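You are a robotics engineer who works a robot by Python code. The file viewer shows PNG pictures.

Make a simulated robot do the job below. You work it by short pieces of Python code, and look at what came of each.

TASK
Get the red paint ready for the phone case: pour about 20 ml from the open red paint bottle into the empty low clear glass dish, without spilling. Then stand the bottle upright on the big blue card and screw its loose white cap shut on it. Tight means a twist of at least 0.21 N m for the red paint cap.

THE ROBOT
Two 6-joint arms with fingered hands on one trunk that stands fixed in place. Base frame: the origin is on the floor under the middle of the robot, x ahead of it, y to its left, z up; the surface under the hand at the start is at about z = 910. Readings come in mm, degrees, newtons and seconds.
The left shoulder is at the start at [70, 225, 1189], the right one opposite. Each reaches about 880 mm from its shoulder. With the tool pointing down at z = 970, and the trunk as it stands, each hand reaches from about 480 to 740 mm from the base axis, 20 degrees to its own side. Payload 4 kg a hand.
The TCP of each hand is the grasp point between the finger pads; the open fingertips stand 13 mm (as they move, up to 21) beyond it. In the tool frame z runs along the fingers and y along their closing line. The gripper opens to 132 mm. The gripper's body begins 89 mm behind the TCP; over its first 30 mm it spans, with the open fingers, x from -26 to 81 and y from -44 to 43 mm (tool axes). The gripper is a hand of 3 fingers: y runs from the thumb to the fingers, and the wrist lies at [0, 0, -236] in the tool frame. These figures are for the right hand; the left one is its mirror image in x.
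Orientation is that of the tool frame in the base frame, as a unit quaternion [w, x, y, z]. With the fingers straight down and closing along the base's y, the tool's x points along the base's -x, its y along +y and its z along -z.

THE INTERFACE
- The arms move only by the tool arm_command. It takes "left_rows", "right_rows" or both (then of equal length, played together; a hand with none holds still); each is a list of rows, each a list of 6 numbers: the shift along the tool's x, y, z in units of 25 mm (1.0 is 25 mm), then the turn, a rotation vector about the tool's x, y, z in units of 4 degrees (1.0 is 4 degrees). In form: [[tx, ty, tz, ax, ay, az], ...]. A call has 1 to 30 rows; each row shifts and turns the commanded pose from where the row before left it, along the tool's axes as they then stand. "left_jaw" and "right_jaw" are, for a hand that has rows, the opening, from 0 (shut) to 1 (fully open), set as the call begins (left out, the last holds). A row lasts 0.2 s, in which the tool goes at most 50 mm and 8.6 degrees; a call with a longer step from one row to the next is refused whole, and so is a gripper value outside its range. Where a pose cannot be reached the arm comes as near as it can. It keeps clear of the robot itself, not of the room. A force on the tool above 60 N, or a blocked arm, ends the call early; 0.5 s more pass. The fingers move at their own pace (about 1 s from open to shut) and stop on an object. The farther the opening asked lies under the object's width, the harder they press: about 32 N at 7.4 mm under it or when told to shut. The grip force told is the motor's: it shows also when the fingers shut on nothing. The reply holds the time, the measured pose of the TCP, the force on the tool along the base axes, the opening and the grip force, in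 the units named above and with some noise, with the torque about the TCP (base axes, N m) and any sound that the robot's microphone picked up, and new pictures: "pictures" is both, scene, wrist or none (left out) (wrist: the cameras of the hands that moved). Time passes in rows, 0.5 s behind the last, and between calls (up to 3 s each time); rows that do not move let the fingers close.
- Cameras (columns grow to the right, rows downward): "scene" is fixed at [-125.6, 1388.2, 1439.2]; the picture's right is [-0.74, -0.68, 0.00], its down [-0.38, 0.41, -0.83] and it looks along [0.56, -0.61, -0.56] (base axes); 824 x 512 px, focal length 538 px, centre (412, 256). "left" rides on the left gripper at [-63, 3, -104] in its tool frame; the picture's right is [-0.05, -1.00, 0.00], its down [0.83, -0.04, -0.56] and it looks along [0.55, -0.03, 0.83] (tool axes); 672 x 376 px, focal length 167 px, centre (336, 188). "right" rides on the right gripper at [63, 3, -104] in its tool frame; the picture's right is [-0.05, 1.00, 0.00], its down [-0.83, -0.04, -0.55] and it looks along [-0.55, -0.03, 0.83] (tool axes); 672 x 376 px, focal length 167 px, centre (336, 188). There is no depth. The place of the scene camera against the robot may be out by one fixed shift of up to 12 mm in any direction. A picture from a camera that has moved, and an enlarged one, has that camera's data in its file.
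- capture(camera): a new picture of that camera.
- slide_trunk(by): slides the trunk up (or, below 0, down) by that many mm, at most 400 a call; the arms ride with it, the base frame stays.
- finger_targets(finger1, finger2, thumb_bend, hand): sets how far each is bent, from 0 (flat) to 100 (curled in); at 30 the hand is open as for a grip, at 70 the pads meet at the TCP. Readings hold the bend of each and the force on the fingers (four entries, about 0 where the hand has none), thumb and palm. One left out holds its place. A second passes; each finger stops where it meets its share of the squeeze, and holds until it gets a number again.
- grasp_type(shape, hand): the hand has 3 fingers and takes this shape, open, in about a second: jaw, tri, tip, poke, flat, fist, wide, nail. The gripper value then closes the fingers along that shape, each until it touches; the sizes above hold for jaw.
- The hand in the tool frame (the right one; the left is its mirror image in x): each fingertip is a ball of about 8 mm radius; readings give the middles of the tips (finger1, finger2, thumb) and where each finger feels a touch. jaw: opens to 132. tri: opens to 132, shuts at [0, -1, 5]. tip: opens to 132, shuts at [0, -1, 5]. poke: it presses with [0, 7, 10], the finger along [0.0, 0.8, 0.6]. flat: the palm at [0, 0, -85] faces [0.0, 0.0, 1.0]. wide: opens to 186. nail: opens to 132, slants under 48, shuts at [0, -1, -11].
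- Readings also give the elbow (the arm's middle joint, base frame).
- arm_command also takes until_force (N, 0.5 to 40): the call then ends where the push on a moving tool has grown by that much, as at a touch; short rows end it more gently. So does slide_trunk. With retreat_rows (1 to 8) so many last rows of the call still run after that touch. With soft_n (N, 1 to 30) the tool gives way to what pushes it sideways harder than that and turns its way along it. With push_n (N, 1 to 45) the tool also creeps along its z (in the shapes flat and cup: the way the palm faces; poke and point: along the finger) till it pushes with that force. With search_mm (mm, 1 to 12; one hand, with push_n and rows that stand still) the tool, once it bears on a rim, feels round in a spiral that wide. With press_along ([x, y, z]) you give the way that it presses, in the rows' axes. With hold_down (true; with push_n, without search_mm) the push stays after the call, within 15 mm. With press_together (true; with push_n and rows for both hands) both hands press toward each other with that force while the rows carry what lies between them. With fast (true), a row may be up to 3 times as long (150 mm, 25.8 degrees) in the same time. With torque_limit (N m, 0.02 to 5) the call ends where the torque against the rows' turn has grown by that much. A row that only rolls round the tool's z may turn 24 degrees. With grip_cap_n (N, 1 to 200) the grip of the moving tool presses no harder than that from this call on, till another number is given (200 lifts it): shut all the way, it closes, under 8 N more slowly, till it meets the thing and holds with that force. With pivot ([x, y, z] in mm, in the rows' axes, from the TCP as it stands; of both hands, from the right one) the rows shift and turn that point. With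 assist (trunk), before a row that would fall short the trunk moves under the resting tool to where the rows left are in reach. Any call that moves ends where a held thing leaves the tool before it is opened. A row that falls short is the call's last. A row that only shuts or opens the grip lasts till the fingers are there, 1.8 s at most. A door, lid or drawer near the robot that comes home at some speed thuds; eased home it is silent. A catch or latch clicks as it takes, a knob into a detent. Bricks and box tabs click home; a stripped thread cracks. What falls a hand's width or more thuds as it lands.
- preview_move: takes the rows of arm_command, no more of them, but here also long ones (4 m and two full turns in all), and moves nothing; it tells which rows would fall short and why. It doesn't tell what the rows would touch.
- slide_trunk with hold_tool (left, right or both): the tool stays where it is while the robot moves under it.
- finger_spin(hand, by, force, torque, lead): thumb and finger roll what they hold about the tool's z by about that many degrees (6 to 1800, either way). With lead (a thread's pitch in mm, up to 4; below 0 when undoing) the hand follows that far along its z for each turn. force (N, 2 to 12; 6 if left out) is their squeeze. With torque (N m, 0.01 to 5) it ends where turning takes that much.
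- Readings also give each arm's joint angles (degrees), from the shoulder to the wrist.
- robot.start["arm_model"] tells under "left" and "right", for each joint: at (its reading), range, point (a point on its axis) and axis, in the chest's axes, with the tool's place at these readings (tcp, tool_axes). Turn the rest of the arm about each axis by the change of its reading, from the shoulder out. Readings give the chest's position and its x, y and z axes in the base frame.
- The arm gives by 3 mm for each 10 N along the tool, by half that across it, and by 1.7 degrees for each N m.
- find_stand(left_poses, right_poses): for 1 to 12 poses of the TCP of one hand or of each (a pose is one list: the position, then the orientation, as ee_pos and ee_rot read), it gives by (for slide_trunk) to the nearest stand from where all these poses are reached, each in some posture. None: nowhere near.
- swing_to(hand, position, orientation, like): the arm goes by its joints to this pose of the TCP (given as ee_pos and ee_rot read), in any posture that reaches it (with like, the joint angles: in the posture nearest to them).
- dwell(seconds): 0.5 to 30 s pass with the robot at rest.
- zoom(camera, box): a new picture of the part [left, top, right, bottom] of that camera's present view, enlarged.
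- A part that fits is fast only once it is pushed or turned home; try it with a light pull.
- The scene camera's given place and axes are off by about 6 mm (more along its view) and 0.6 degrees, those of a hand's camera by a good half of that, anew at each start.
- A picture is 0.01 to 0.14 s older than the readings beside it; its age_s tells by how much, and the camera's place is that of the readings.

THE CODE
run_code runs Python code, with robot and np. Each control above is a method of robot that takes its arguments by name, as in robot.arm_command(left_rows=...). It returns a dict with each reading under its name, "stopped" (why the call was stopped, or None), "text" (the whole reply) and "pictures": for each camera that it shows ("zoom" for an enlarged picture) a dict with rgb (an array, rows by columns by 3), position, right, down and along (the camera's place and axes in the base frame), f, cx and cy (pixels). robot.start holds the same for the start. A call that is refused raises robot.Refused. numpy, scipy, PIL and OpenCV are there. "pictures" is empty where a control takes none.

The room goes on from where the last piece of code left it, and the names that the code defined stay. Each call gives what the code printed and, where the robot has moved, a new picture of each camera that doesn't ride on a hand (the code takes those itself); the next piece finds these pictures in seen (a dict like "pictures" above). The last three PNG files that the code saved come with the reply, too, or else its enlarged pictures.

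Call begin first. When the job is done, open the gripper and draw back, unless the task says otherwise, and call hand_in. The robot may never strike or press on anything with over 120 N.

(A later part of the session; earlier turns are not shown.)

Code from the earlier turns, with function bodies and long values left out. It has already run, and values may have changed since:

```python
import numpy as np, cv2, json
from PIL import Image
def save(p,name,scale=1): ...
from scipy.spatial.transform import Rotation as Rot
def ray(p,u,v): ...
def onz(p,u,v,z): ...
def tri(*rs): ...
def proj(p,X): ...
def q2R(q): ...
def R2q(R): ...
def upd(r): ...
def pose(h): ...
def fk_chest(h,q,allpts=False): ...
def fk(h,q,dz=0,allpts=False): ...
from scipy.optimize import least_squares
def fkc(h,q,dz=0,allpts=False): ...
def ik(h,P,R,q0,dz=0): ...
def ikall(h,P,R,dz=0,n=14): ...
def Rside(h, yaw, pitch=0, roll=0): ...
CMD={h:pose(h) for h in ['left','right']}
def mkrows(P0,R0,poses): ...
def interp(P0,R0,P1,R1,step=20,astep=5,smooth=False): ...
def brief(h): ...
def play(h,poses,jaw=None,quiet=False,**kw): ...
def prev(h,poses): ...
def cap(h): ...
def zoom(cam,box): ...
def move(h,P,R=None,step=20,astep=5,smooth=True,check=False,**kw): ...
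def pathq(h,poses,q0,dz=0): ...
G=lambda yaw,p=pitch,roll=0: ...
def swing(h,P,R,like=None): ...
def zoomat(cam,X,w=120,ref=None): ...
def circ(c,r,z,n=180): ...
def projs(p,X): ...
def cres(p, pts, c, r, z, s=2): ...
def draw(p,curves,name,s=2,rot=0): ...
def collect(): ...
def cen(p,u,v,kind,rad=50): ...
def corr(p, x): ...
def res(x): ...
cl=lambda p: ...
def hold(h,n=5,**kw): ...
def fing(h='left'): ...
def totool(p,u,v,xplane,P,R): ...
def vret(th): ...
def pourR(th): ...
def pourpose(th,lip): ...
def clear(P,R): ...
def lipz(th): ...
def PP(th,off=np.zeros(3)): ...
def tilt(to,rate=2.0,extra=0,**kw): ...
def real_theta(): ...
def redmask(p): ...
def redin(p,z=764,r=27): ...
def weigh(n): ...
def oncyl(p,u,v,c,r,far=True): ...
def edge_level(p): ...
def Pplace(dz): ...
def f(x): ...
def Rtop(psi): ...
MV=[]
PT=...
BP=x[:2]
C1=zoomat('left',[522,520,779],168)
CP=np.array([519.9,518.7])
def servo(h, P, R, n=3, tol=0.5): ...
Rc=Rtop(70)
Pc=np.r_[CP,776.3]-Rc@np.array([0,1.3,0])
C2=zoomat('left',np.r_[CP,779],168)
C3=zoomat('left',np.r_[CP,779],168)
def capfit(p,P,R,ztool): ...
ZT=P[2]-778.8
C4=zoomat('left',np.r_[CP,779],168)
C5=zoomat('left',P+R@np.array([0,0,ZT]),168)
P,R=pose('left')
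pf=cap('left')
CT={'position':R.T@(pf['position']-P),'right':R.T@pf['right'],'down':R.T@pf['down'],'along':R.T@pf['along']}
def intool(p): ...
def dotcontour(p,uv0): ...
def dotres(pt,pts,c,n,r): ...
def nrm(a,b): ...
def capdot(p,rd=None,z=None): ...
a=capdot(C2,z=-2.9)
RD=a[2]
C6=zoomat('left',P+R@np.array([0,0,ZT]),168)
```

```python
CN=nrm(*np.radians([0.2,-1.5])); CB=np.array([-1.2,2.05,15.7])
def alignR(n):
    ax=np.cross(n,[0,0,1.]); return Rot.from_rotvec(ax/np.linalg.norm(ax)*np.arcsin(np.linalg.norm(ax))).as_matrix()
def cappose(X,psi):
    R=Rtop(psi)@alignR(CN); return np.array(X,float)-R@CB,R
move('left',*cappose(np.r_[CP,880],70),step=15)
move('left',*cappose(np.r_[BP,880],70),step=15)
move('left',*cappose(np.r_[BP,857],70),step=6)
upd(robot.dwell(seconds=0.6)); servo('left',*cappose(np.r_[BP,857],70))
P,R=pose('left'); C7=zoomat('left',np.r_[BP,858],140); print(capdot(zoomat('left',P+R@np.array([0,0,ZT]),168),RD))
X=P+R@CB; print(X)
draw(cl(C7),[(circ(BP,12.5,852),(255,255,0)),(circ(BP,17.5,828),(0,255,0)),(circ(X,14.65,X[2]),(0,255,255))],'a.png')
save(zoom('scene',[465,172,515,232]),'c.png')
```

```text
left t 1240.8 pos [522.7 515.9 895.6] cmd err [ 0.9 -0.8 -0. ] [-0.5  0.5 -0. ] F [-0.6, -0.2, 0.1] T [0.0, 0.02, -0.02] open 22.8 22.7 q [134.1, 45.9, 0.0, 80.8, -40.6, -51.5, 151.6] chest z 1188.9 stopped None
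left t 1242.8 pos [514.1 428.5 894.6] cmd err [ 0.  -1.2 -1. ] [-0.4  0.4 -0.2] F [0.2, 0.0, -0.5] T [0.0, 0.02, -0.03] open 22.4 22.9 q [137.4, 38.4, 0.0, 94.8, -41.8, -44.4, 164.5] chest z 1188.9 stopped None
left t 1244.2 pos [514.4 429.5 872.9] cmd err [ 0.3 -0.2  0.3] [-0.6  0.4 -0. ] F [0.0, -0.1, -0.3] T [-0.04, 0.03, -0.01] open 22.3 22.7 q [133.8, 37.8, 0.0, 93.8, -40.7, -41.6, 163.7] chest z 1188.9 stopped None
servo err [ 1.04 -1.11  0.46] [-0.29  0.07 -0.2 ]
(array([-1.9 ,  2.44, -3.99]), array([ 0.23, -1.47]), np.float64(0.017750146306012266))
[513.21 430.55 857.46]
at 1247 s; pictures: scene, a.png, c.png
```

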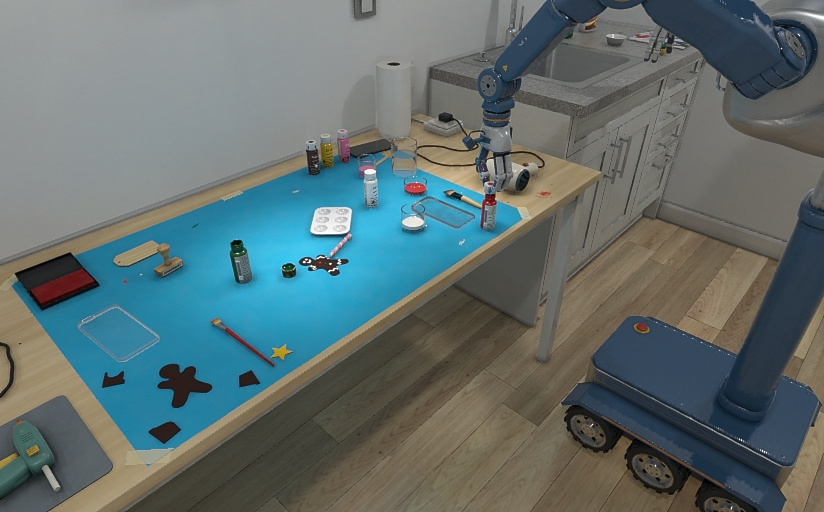

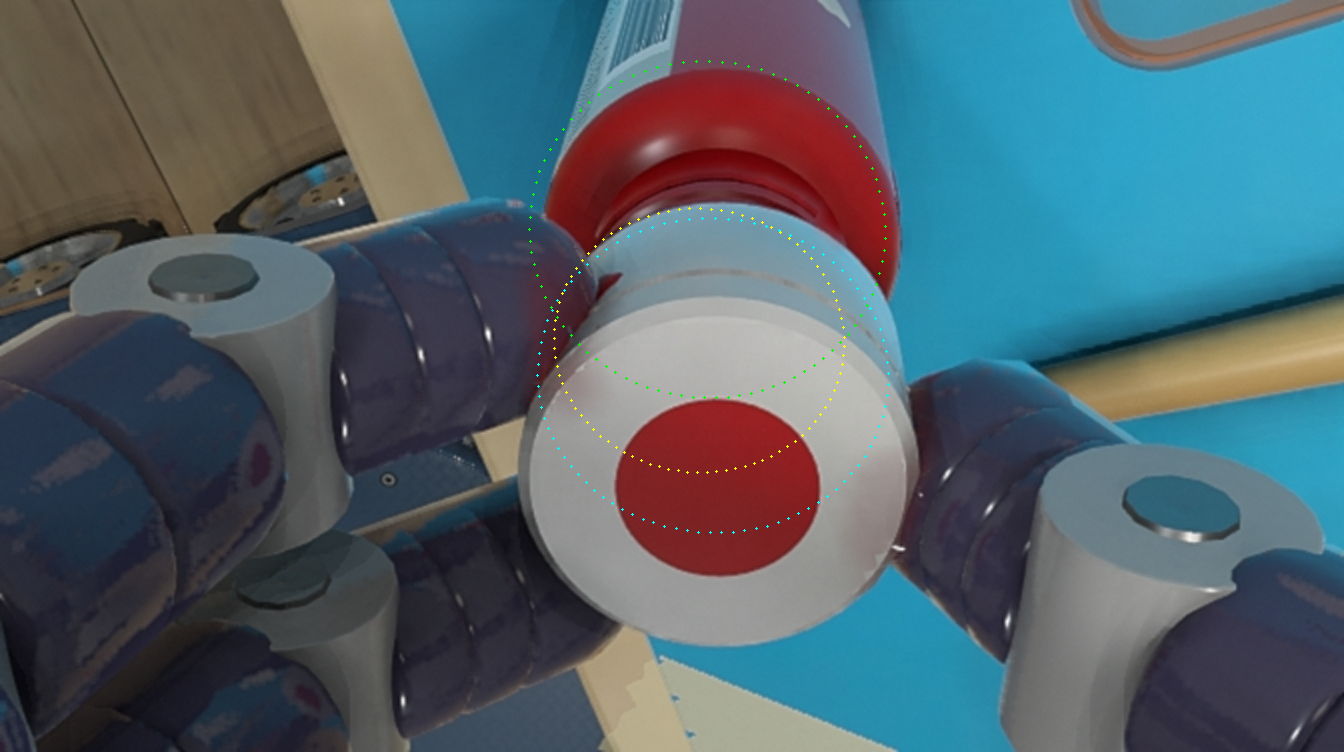

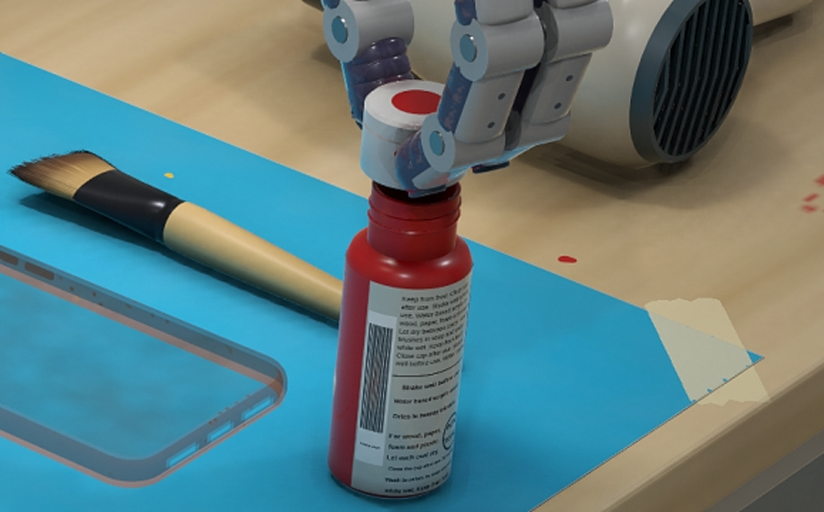

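```python
def relcheck(pic,P,R,pts_top,pts_sil,zl):
    pt=intool(pic)
    q=dict(pt); q['position']=P+R@pt['position']
    for k in ('right','down','along'): q[k]=R@pt[k]
    return q
def sil(q,u,v,c,r):
    o,d=ray(q,u,v); n=np.array([-d[1],d[0]]);n/=np.linalg.norm(n); return abs((np.array(c)-o[:2])@n)-r
# reference picture with open mouth
p,(P2,R2)=MV[2]; q2=relcheck(p,P2,R2,0,0,0)
m=least_squares(lambda x:cres(q2,PT[2],x,x[2],852,1),[512,431,11]).x
zl=least_squares(lambda x:cres(q2,[(342,11),(310,16)],m,17.6,x[0],1),[828]).x[0]
print('mouth',m,'label z',zl,[sil(q2,u,v,m[:2],0) for u,v in [(238,95),(448,95)]])
P,R=pose('left'); q7=relcheck(C7,P,R,0,0,0)
s=least_squares(lambda x:np.r_[cres(q7,[(725,68),(672,75),(790,80)],x,17.6,zl),sil(q7,558/2,150/2,x,17.6),sil(q7,887/2,130/2,x,17.6)],[512,431]); print('bottle',s.x,s.fun)
c,n,_=capdot(zoomat('left',P+R@np.array([0,0,ZT]),168),RD); nn=nrm(*np.radians(n)); cb=P+R@(c+19.5*nn); print('cap bottom',cb,'axis',R@nn)
print('cap bottom edge resid',cres(q7,[(720,203),(650,213),(820,232)],cb,14.65,cb[2]))
print('offset cap - bottle',cb[:2]-s.x)
```

```text
mouth [512.54 429.95  10.92] label z 830.2356662830496 [np.float64(17.143614642904932), np.float64(17.333805910703028)]
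bottle [512.66 430.49] [-0.04 -0.1   0.04  0.19  0.15]
cap bottom [513.51 431.   857.55] axis [-0.   -0.01 -1.  ]
cap bottom edge resid [np.float64(-0.17974678181321302), np.float64(0.10639484933921395), np.float64(-0.3177931179125508)]
offset cap - bottle [0.85 0.51]
at 1247 s; pictures: 415_zoom.png
```

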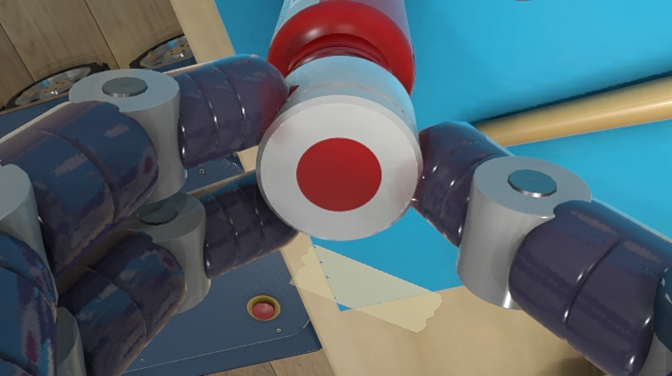

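```python
P,R=CMD['left']
move('left',P+[-1.2,-0.8,-2],R)
S1=zoom('scene',[470,175,510,215]); save(S1,'b.png')
P,R=CMD['left']; Pst=P.copy()
r=move('left',P+[0,0,-16],R,step=0.8,smooth=False,until_force=3)
d=upd(robot.dwell(seconds=1)); print(d['left_ee_pos'],d['left_mean force'],d['left_wrist_torque'],Pst); fing()
print([l for l in r['text'].split('\n') if 'sound' in l or 'heard' in l])
P,R=pose('left'); C8=zoomat('left',P+R@np.array([0,0,10]),168); save(C8,'a.png',2); print(capdot(C8,RD))
save(zoom('scene',[470,175,510,215]),'c.png')
```

```text
left t 1247.3 pos [515.  429.  872.2] cmd err [ 1.4 -0.2  1.4] [-0.3  0.2 -0.2] F [0.3, 0.3, -0.2] T [-0.01, -0.02, 0.02] open 22.3 22.8 q [133.8, 38.0, 0.0, 94.3, -41.6, -40.8, 164.4] chest z 1188.9 stopped None
STOPPED stopped in row 9 (left hand): the force on the tool changed by as much as was asked; the commanded pose now lies on the row's line, as far along as the tool got
left t 1249.6 pos [513.4 428.9 866.9] cmd err [0. 0. 0.] [0. 0. 0.] F [0.7, 0.9, 0.2] T [0.0, -0.01, 0.0] open 22.3 26.9 q [133.2, 37.9, 0.0, 94.2, -41.5, -40.3, 164.3] chest z 1188.9 stopped stopped in row 9 (left hand): the force on the tool changed by as much as was asked; the commanded pose now lies on the row's line, as far along as the tool got
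[513.5, 429.0, 866.9] [0.06, 0.09, 0.94] [0.0, 0.04, -0.02] [513.56 429.18 870.8 ]
{'left_bend': [64.0, 66.0, 63.0], 'left_finger forces': [13.1, 8.4, 0.1, 0.0, 20.4, 0.0], 'left_fingertips': [[-12.3, 18.3, 4.1], [12.2, 15.6, 3.9], [0.4, -17.2, 3.6]], 'left_mean force': [0.06, 0.09, 0.94], 'left_touch': [[-10.1, 14.0, 3.5], [6.7, 12.7, 4.4], [-1.9, -13.2, 2.8]]}
[]
(array([-1.95,  2.08, -4.08]), array([ 0.42, -0.91]), np.float64(0.015176458745246427))
at 1251 s; pictures: scene, b.png, a.png, c.png
```

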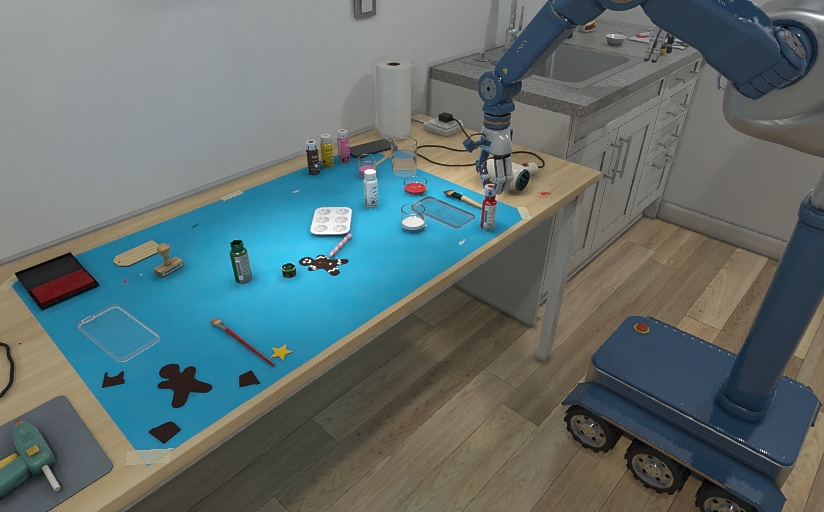

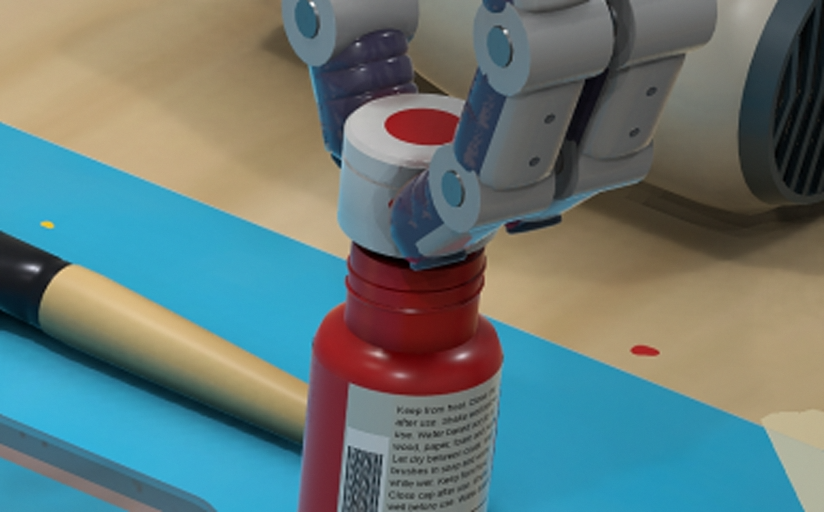

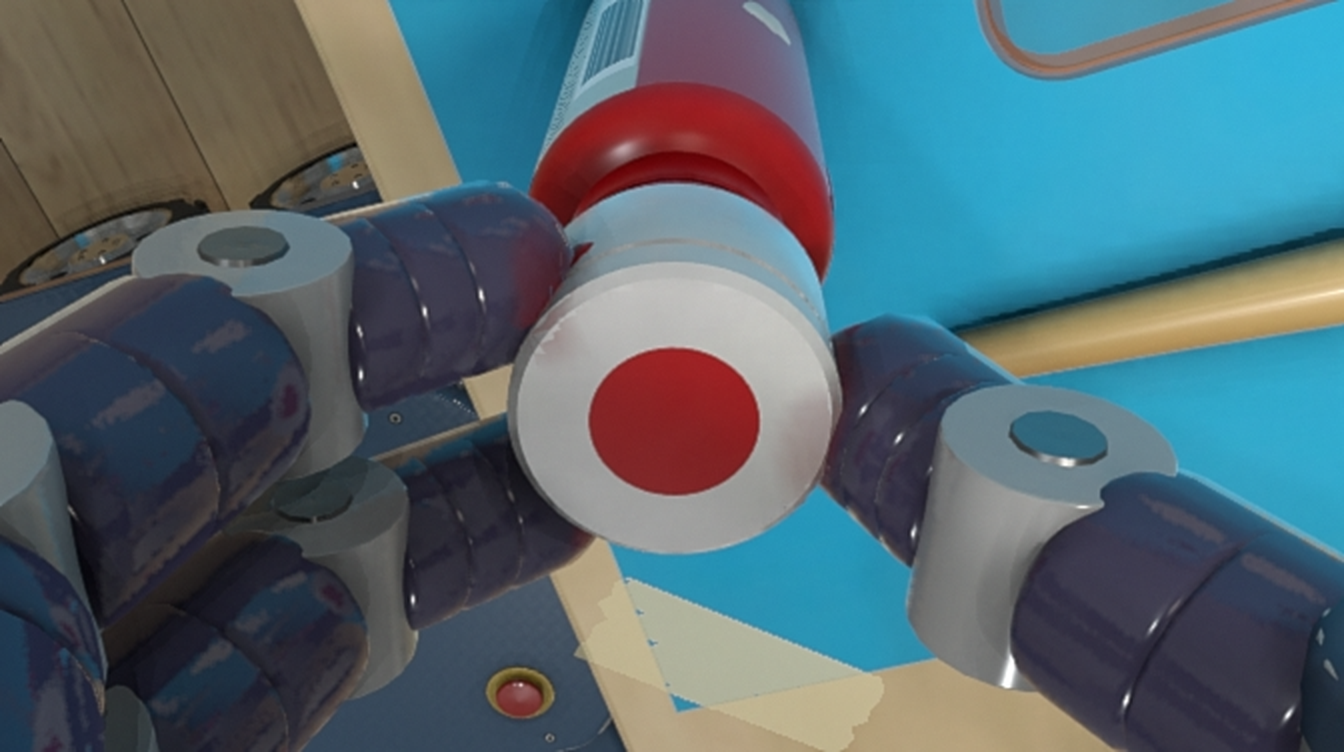

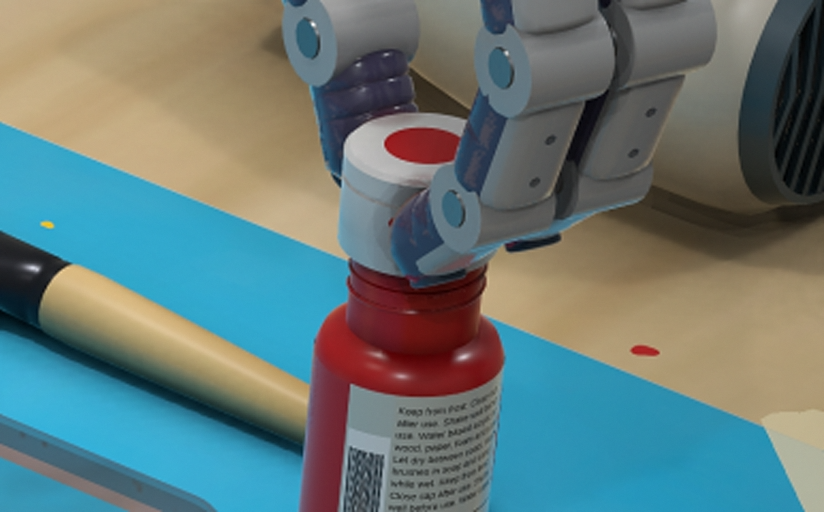

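```python
P,R=pose('left'); q8=relcheck(C8,P,R,0,0,0)
s=least_squares(lambda x:np.r_[cres(q8,[(685,82),(636,88),(745,94)],x,17.6,zl),sil(q8,540/2,160/2,x,17.3),sil(q8,826/2,165/2,x,17.3)],[512,431]); print('bottle',s.x,s.fun)
c,n,_=capdot(C8,RD); nn=nrm(*np.radians(n)); cb=P+R@(c+19.5*nn); print('cap bottom',cb,'axis',R@nn,'offset',cb[:2]-s.x)
r=upd(robot.arm_command(left_rows=[[0]*6]*5,push_n=4)); CMD['left']=pose('left'); print(r['text'][:900])
save(zoom('scene',[470,175,510,215]),'c.png')
```

```text
bottle [512.19 431.32] [-0.05 -0.05  0.04  0.12  0.09]
cap bottom [512.09 431.42 851.53] axis [-0.01 -0.01 -1.  ] offset [-0.1  0.1]
time_s: 1251.9
left_ee_pos: [513.6, 427.6, 861.2]
left_ee_rot: [-0.008, -0.572, 0.82, 0.01]
left_wrist_force: [0.1, 0.2, 0.5]
left_mean force: [0.02, -0.05, 0.38]
left_wrist_torque: [0.03, -0.01, 0.0]
left_opening: 22.4
left_gripper_force: 22.1
left_shape: jaw
left_bend: [64.0, 66.0, 64.0]
left_finger forces: [13.0, 8.2, 0.0, 0.1, 19.7, 0.0]
left_fingertips: [[-12.3, 18.3, 4.1], [12.2, 15.6, 3.9], [0.4, -17.2, 3.6]]
left_touch: [[-10.3, 14.3, 4.1], [7.3, 12.2, 4.0], [-1.6, -12.5, 3.7]]
left_joint angles: [132.4, 37.6, 0.0, 94.0, -41.1, -39.7, 164.1]
left_elbow: [280.3, 424.2, 1340.9]
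right_ee_pos: [490.7, -398.2, 1030.8]
right_ee_rot: [0.002, -0.008, 1.0, 0.003]
right_wrist_force: [0.5, 0.4, -0.5]
right_mean force: [0.04, -0.22, -0.17]
right_wrist_torque: [-0.02, -0.02, -0.01]
right_opening: 132.1
right_gripper_force: 0.0
right_shape: jaw
right_bend: [30.0, 30.0, 30.0]
right_finger force
at 1252 s; pictures: scene, c.png
```

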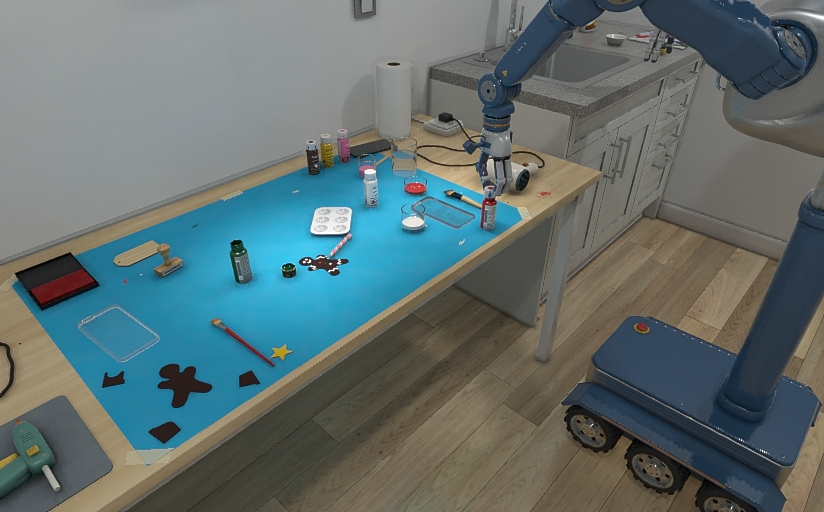

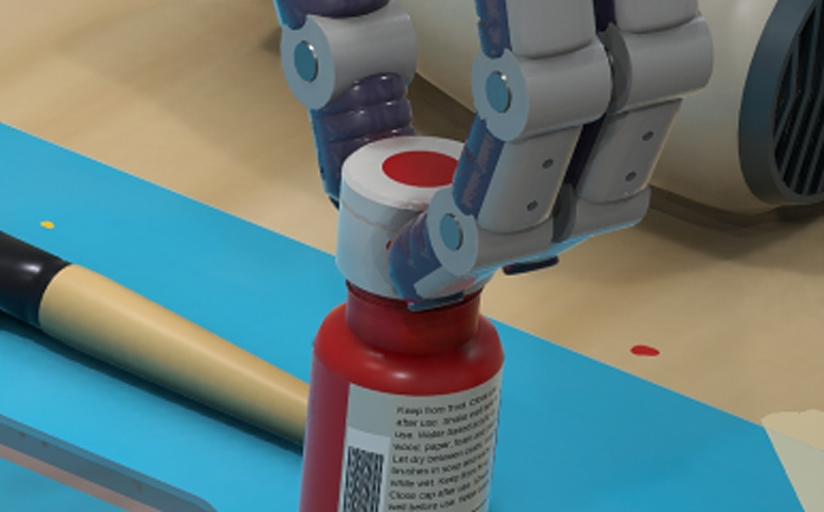

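```python
def sounds(r): 
    return [l for l in r['text'].split('\n') if not (l.startswith('left_') or l.startswith('right_') or l.startswith('chest') or l.startswith('trunk') or l.startswith('time_s'))]
for i in range(3):
    r=upd(robot.arm_command(left_rows=[[0]*6]*6,push_n=5)); CMD['left']=pose('left'); print(r['left_ee_pos'],r['left_mean force'],r['left_wrist_torque'],sounds(r))
    if r['left_mean force'][2]>4: break
P,R=pose('left'); C9=zoomat('left',P+R@np.array([0,0,10]),168); save(C9,'a.png',2); print(capdot(C9,RD))
SB0=zoom('scene',[465,178,515,234]); save(SB0,'c.png')
```

```text
[514.1, 428.3, 853.2] [-0.2, 0.03, 1.23] [0.04, 0.02, 0.0] ["left joints allow a turn about the tool's z of: [330.0, -10.0]"]
[513.6, 428.3, 853.0] [-0.65, -0.16, 4.59] [0.0, -0.01, 0.01] ["left joints allow a turn about the tool's z of: [330.0, -10.0]"]
(array([-2.11,  2.37, -4.66]), array([ 0.04, -1.39]), np.float64(0.01613001390863001))
at 1255 s; pictures: scene, a.png, c.png
```

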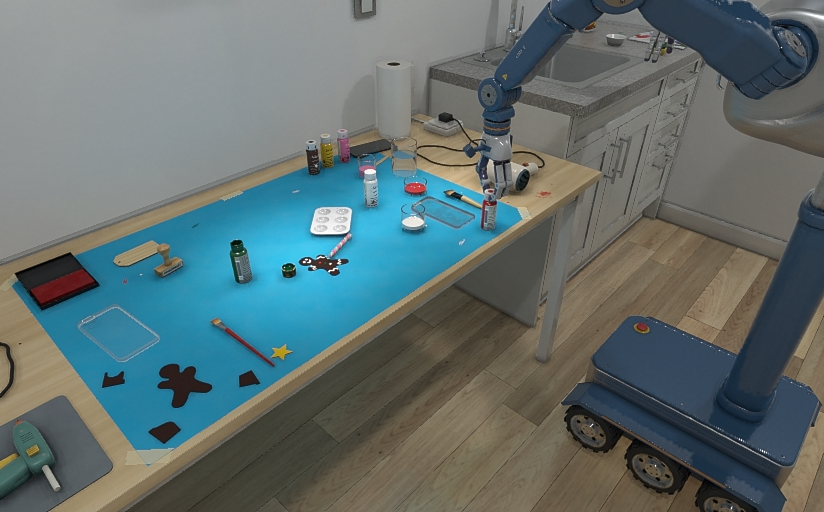

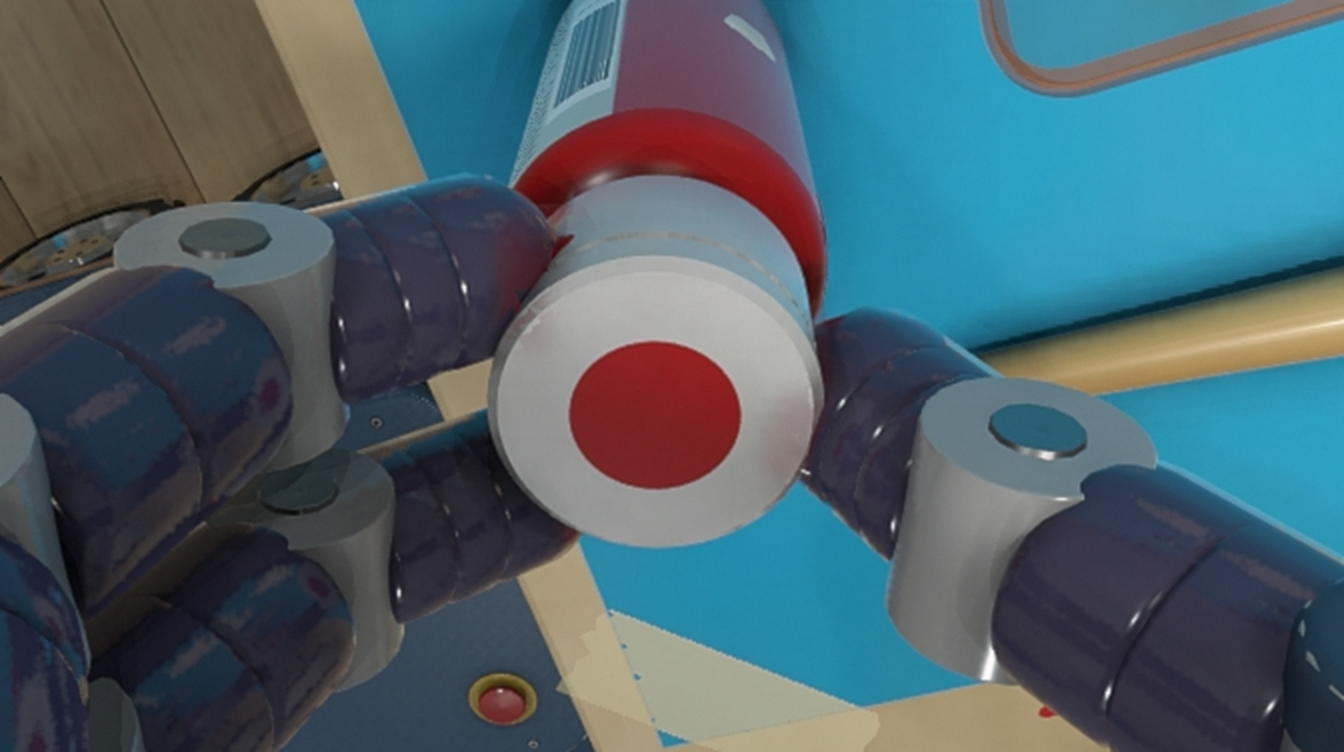

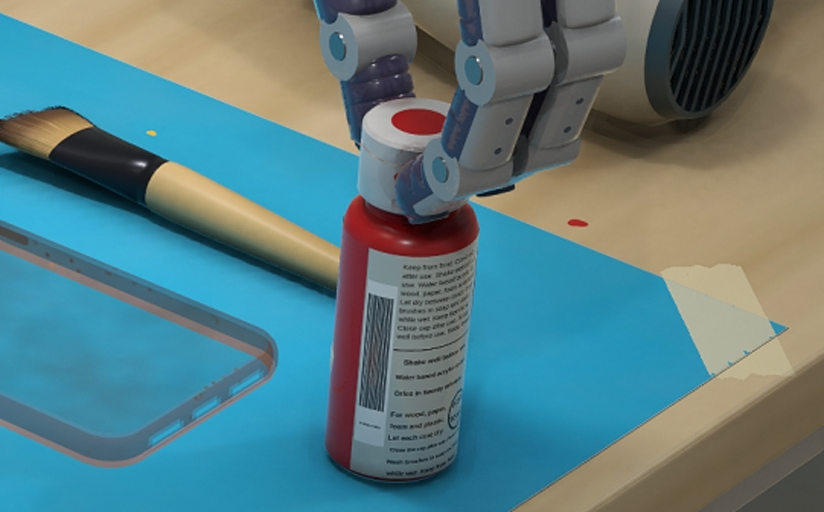

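```python
PIV=[-1.8,2.2,4.0]
def yawof():
    R=pose('left')[1]; return np.degrees(np.arctan2(-R[1,0],-R[0,0]))
def turn(deg,rate=6,push=12,tl=0.15,still=0,**kw):
    n=int(np.ceil(abs(deg)/rate)); row=[0,0,0]+[float(v) for v in CN*deg/n/4]
    a=dict(left_rows=[row]*n+[[0]*6]*still,pivot=PIV,**kw)
    if push: a['push_n']=push
    if tl: a['torque_limit']=tl
    r=upd(robot.arm_command(**a)); CMD['left']=pose('left')
    print('yaw %.1f'%yawof(),r['left_ee_pos'],'F',r['left_wrist_force'],'T',r['left_wrist_torque'],'grip',r['left_gripper_force'],r['left_finger forces'],'j7',r['left_joint angles'][6],'|',r['stopped'],sounds(r)); return r
r=upd(robot.arm_command(left_rows=[[0]*6]*6,push_n=10,left_jaw=0.0,grip_cap_n=200)); print(r['left_gripper_force'],r['left_finger forces'],r['left_mean force'],yawof())
turn(45,5)
SB1=zoom('scene',[465,178,515,234])
turn(45,5)
SB2=zoom('scene',[465,178,515,234])
P,R=pose('left'); C10=zoomat('left',P+R@np.array([0,0,10]),168); save(C10,'a.png',2); print(capdot(C10,RD))
def strip(L,name='c.png'): Image.fromarray(np.hstack([z['rgb'][:,260:640] for z in L]).astype(np.uint8)).save(name)
strip([SB0,SB1,SB2])
```

```text
31.8 [20.1, 11.8, 0.0, 0.1, 28.4, 0.0] [-0.86, 0.57, 8.68] 69.79518003491322
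yaw 25.0 [511.0, 427.4, 853.1] F [-0.2, 1.6, 11.9] T [0.08, 0.0, 0.03] grip 32.1 [20.4, 12.7, 0.1, 0.0, 28.3, 0.0] j7 121.8 | None ["left joints allow a turn about the tool's z of: [290.0, -50.0]"]
yaw -20.0 [510.1, 430.7, 852.1] F [0.0, 0.2, 11.9] T [0.02, -0.08, 0.03] grip 31.9 [20.2, 12.3, 0.1, 0.0, 29.2, 0.1] j7 78.3 | None ["left joints allow a turn about the tool's z of: [240.0, -100.0]"]
(array([-2.41,  2.64, -5.39]), array([ 0.29, -1.49]), np.float64(0.01956529640415642))
at 1261 s; pictures: scene, a.png, c.png
```

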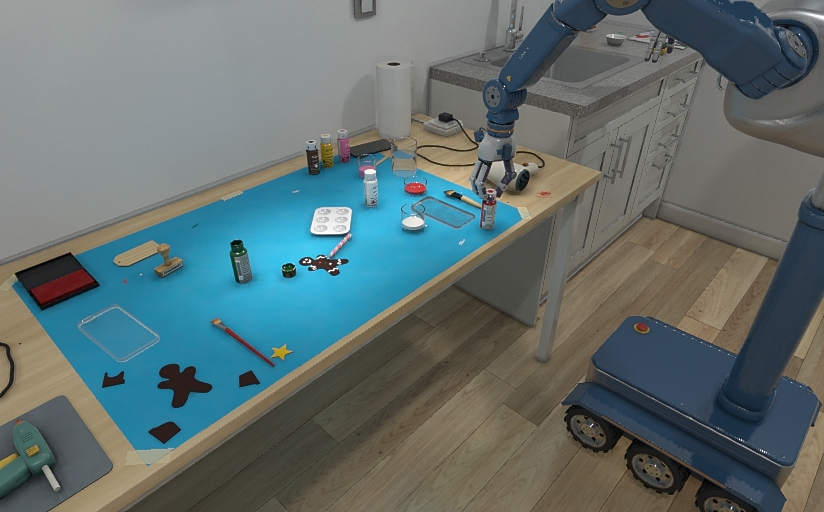

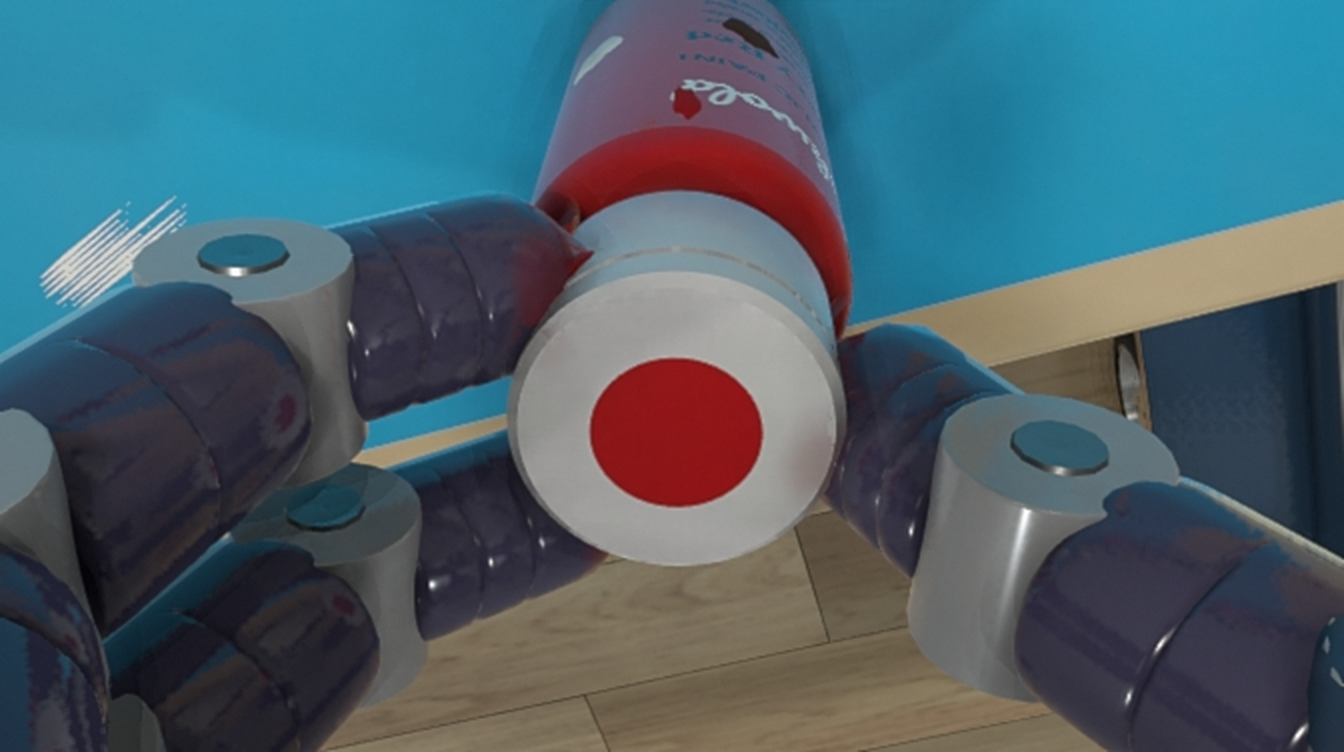

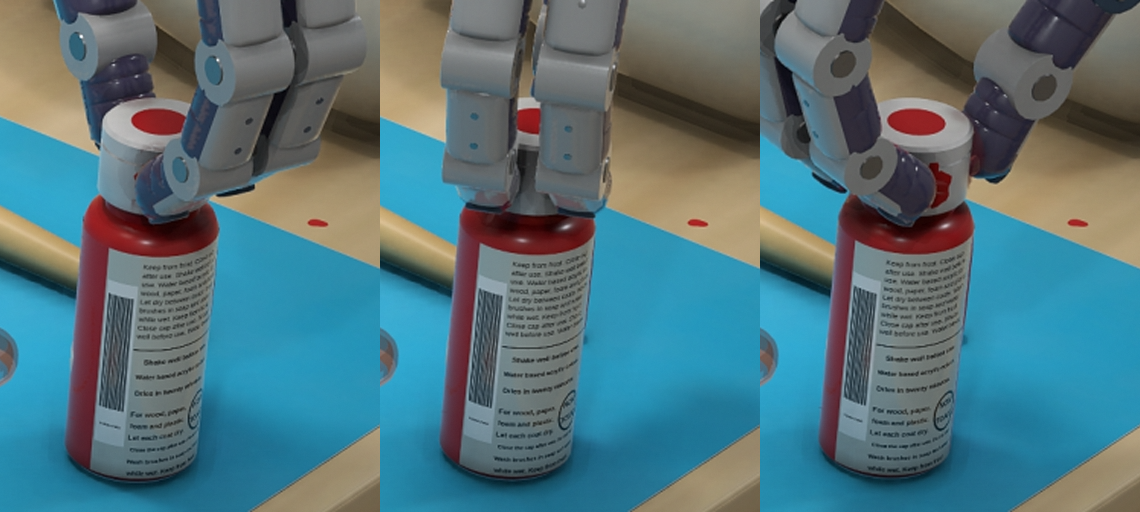

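```python
SBs=[]
for i in range(3):
    r=turn(60,5,push=14,tl=0.14); SBs.append(zoom('scene',[465,178,515,234]))
    if r['stopped']: break
strip(SBs)
P,R=pose('left'); C10=zoomat('left',P+R@np.array([0,0,10]),168); save(C10,'a.png',2); print(capdot(C10,RD))
```

```text
yaw -79.9 [510.4, 432.0, 851.2] F [1.4, 0.8, 13.5] T [-0.02, -0.04, 0.03] grip 32.1 [21.4, 13.3, 0.0, 0.0, 29.3, 0.0] j7 16.5 | None ["left joints allow a turn about the tool's z of: [180.0, -160.0]"]
yaw -139.8 [512.5, 432.2, 849.3] F [1.5, -0.8, 12.4] T [-0.06, 0.0, 0.01] grip 32.2 [21.3, 13.2, 0.0, 0.0, 28.4, 0.0] j7 -46.8 | None ["left joints allow a turn about the tool's z of: [120.0, -220.0]"]
yaw 159.7 [513.3, 431.0, 849.1] F [-0.8, -2.1, 14.0] T [-0.04, 0.04, 0.05] grip 31.5 [22.4, 12.8, 0.1, 0.1, 28.2, 0.1] j7 -110.4 | None ["left joints allow a turn about the tool's z of: [50.0, -280.0]"]
(array([-3.13,  2.97, -6.53]), array([ 0.05, -1.43]), np.float64(0.014887334941107918))
at 1270 s; pictures: scene, c.png, a.png
```

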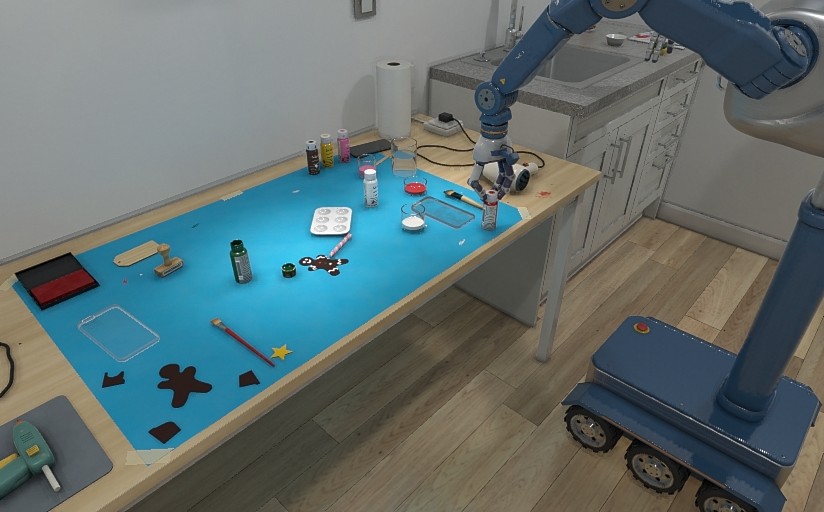

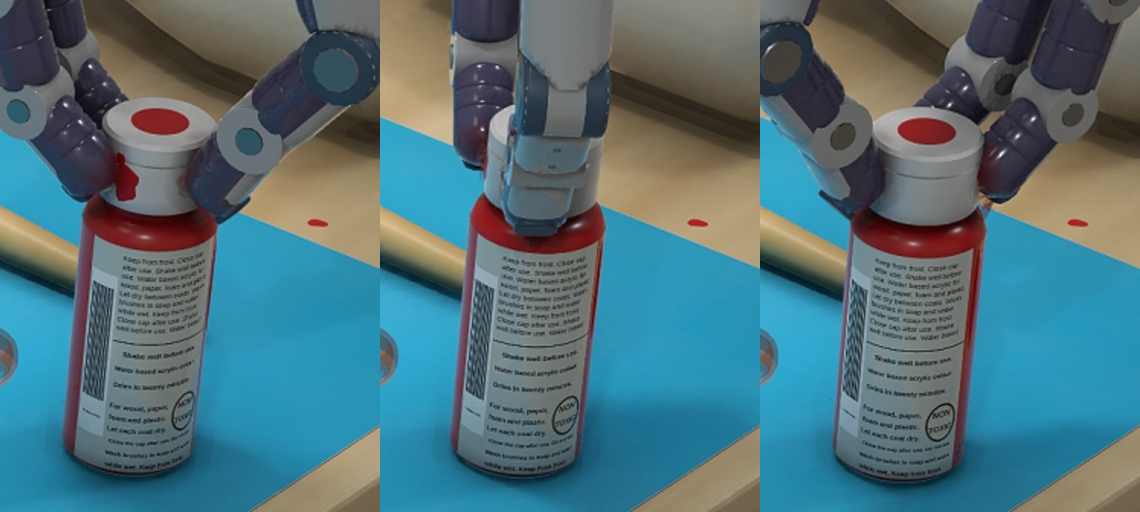

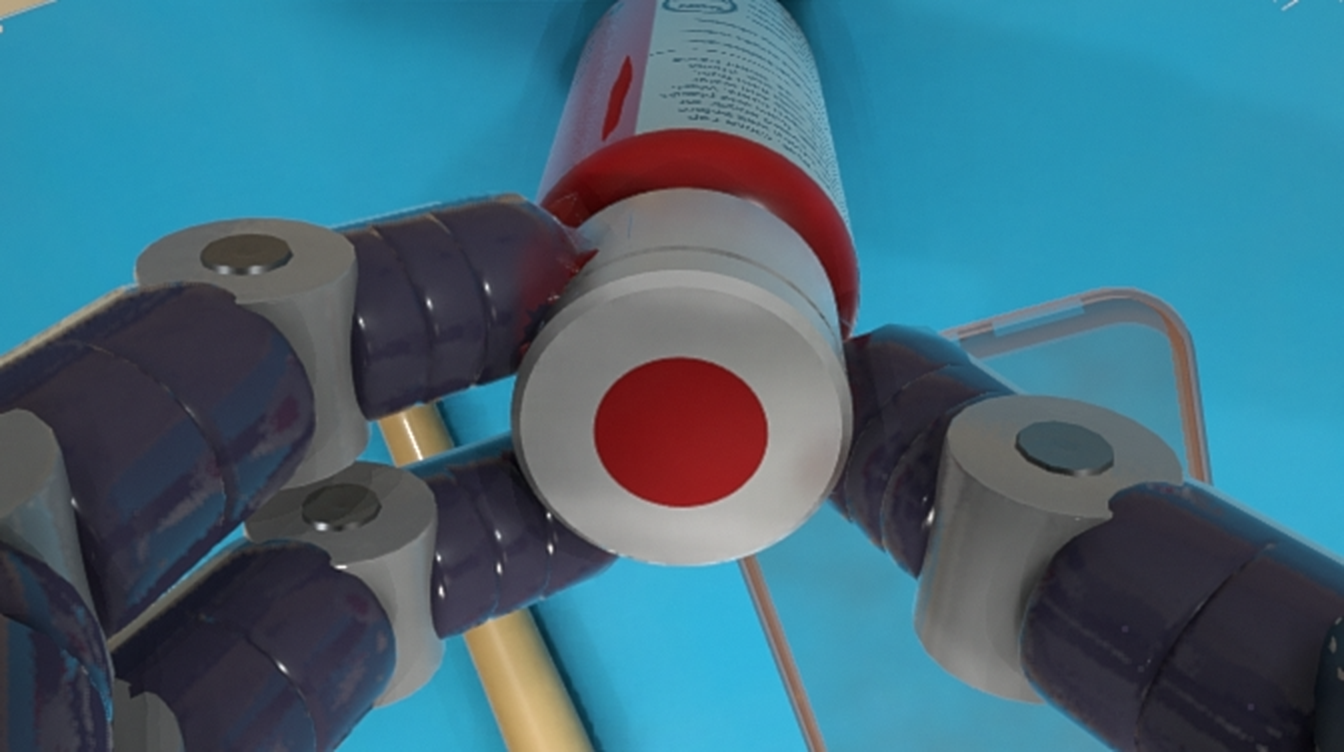

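```python
def unload(target=1.0):
    for i in range(4):
        r=upd(robot.arm_command(left_rows=[[0]*6]*5,push_n=max(1,target))); f=r['left_mean force']; print('unload',r['left_ee_pos'],f,r['left_wrist_torque'])
        if f[2]<target+1.0: break
    CMD['left']=pose('left')
def rewind(psi_from,psi_to,X):
    n=int(np.ceil(abs(psi_to-psi_from)/8))
    poses=[(np.array(X,float),Rtop(a)) for a in np.linspace(psi_from,psi_to,n+1)[1:]]
    return play('left',poses)
unload()
hold('left',3,jaw=0.27,quiet=True); hold('left',4,jaw=0.40)
SR=zoom('scene',[465,178,515,234])
P,R=pose('left'); C11=zoomat('left',P+R@np.array([0,0,0]),168); c,n,_=capdot(C11,RD); X=P+R@c; print('cap top',X,c,n,R@nrm(*np.radians(n)))
XT=X.copy()
move('left',[XT[0],XT[1],XT[2]-1],Rtop(160),step=3)
rewind(-200,70,[XT[0],XT[1],XT[2]-1])
upd(robot.dwell(seconds=0.6)); P,R=pose('left'); C12=zoomat('left',P,168); c,n,_=capdot(C12,RD); print('cap top',P+R@c,c,n); save(C12,'a.png',2)
strip([SR,zoom('scene',[465,178,515,234])])
```

```text
unload [514.4, 432.1, 850.4] [-0.65, -0.5, 4.1] [-0.02, -0.01, 0.0]
unload [514.4, 432.0, 850.7] [0.09, -0.23, 0.95] [0.02, -0.01, -0.02]
left t 1275.2 pos [514.5 432.1 850.2] cmd err [ 0.1  0.1 -0.5] [ 0.   0.1 -0.1] F [0.0, 0.5, -0.2] T [-0.01, 0.0, 0.02] open 52.6 0.0 q [130.6, 39.1, 0.0, 92.2, -38.3, -38.8, -110.0] chest z 1189.4 stopped None
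cap top [509.49 430.31 855.91] [-4.11  3.6  -5.58] [ 0.3  -1.84] [-0.  0. -1.]
left t 1276.5 pos [508.4 432.  855.4] cmd err [-1.1  1.7  0.5] [0.3 0.2 0.1] F [1.2, 0.1, 0.1] T [0.03, 0.01, -0.01] open 52.6 0.0 q [132.9, 39.9, 0.0, 95.8, -45.1, -37.6, -103.4] chest z 1189.4 stopped None
left t 1284.0 pos [508.5 429.5 853.6] cmd err [-1.  -0.8 -1.3] [ 0.3  0.2 -0.1] F [-1.3, 0.6, 0.2] T [0.0, 0.01, 0.02] open 52.6 0.1 q [132.6, 39.6, 0.0, 95.7, -44.7, -37.4, 166.3] chest z 1189.4 stopped None
cap top [508.04 429.81 856.02] [-0.14  0.55 -2.52] [ 0.03 -0.48]
at 1285 s; pictures: scene, a.png, c.png
```

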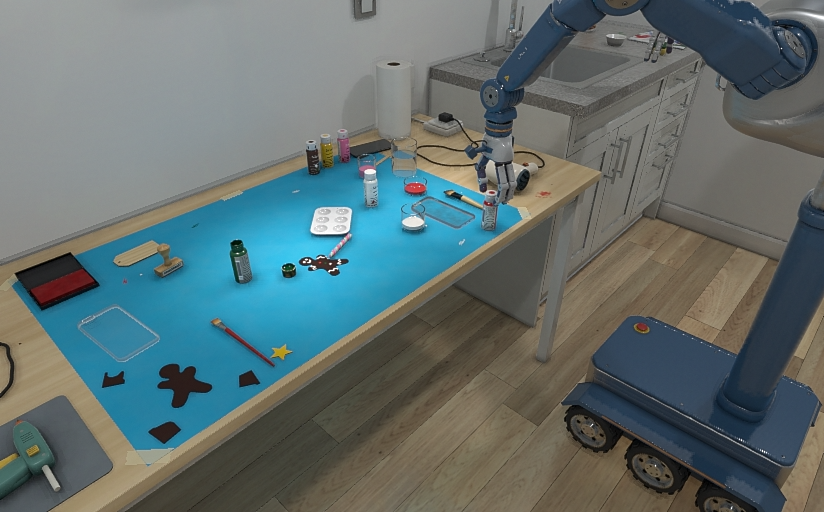

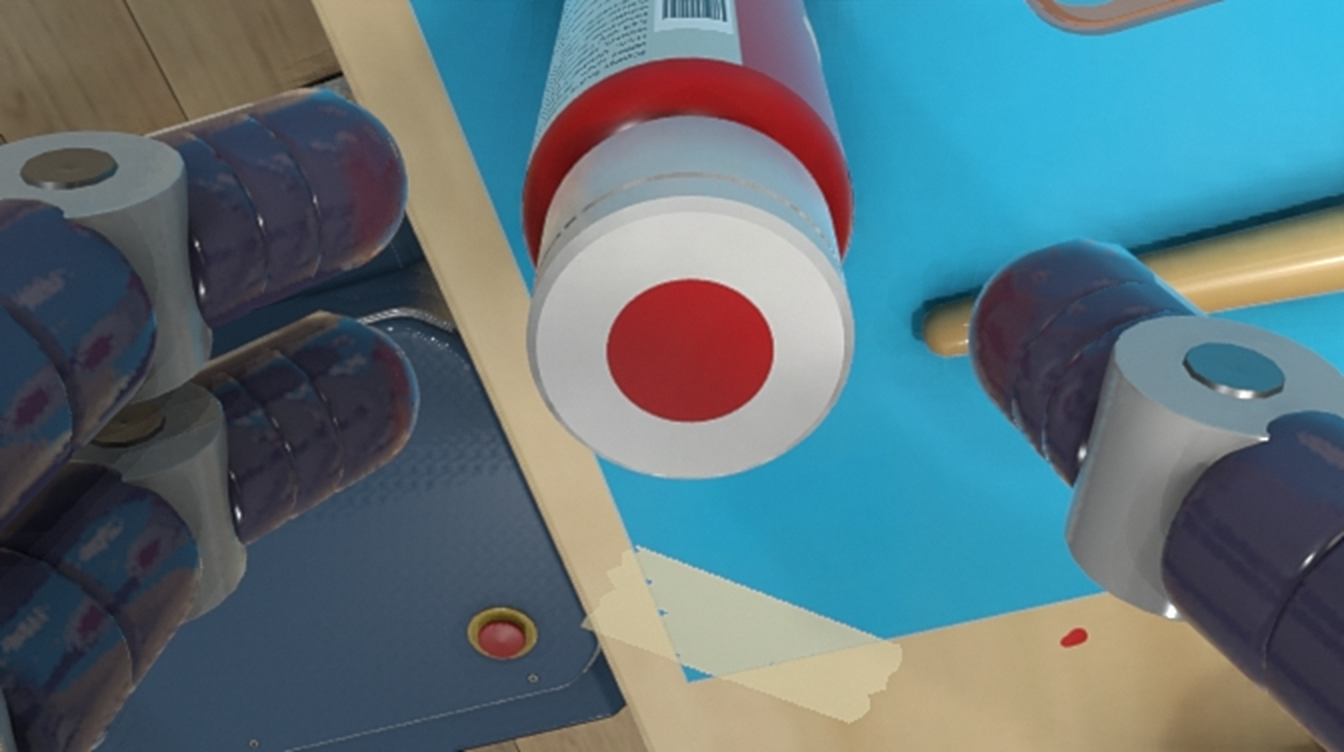

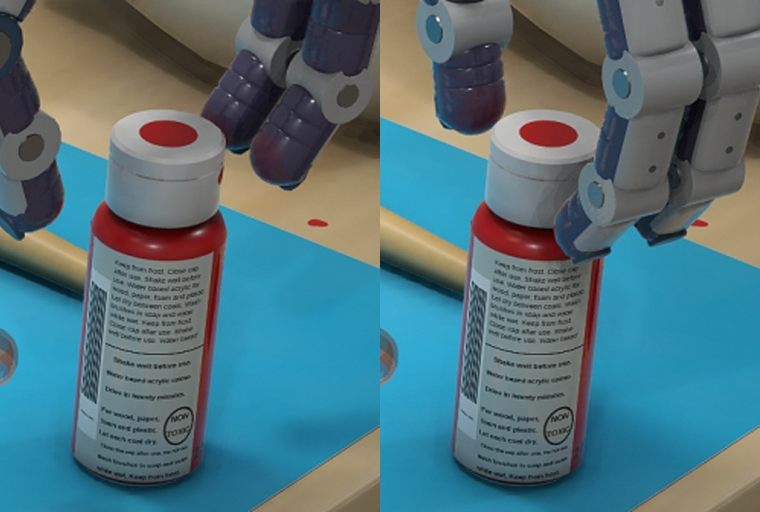

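```python
P,R=CMD['left']
play('left',[(P+R@np.array([-0.6,-1.3,-0.4]),R)]*3,quiet=True)
r=hold('left',8,jaw=0.0,grip_cap_n=6,quiet=True)
r=hold('left',4,jaw=0.0,grip_cap_n=20,quiet=True)
r=hold('left',5,jaw=0.0,grip_cap_n=200); fing()
P,R=pose('left'); C13=zoomat('left',P,168); c,n,_=capdot(C13,RD); print(c,n)
CN=np.array([0,0,1.]); PIV=[float(c[0]+0.4),float(c[1]),4.0]
r=upd(robot.arm_command(left_rows=[[0]*6]*6,push_n=18)); print(r['left_mean force'],r['left_wrist_torque'])
SBs=[zoom('scene',[465,178,515,234])]
for i in range(2):
    r=turn(30,4,push=18,tl=0.12); SBs.append(zoom('scene',[465,178,515,234]))
    if r['stopped']: break
strip(SBs)
P,R=pose('left'); C10=zoomat('left',P+R@np.array([0,0,10]),168); save(C10,'a.png',2); print(capdot(C10,RD))
```

```text
left t 1290.1 pos [510.4 432.2 855.8] cmd err [-0.5  1.8  0.5] [ 0.3  0.2 -0.1] F [-0.3, 0.6, 0.3] T [0.03, -0.01, 0.01] open 19.4 22.2 q [132.6, 39.6, 0.0, 95.3, -44.2, -37.6, 165.8] chest z 1189.4 stopped None
{'left_bend': [65.0, 65.0, 64.0], 'left_finger forces': [10.9, 11.3, 0.0, 0.1, 21.4, 0.1], 'left_fingertips': [[-12.7, 16.4, 5.0], [12.0, 16.6, 5.3], [-0.5, -17.5, 4.0]], 'left_mean force': [0.05, 0.2, 0.08], 'left_touch': [[-9.3, 12.7, 4.0], [7.7, 12.4, 5.0], [-0.4, -12.4, 3.6]]}
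[ 0.89  2.2  -1.9 ] [-0.95 -2.58]
[1.47, 0.27, 13.96] [0.01, 0.05, -0.01]
yaw 40.0 [512.0, 429.6, 851.8] F [1.9, 0.9, 18.5] T [0.07, 0.09, 0.03] grip 31.5 [18.7, 19.3, 0.0, 0.0, 35.4, 0.0] j7 135.3 | None ["left joints allow a turn about the tool's z of: [300.0, -40.0]"]
yaw 10.0 [511.5, 428.9, 850.4] F [0.9, 1.6, 19.0] T [0.04, 0.02, 0.02] grip 31.9 [19.2, 20.5, 0.0, 0.0, 34.5, 0.0] j7 105.8 | None ["left joints allow a turn about the tool's z of: [270.0, -70.0]"]
(array([ 0.76,  1.95, -3.81]), array([ 0.33, -0.54]), np.float64(0.019381224951191194))
at 1296 s; pictures: scene, c.png, a.png
```

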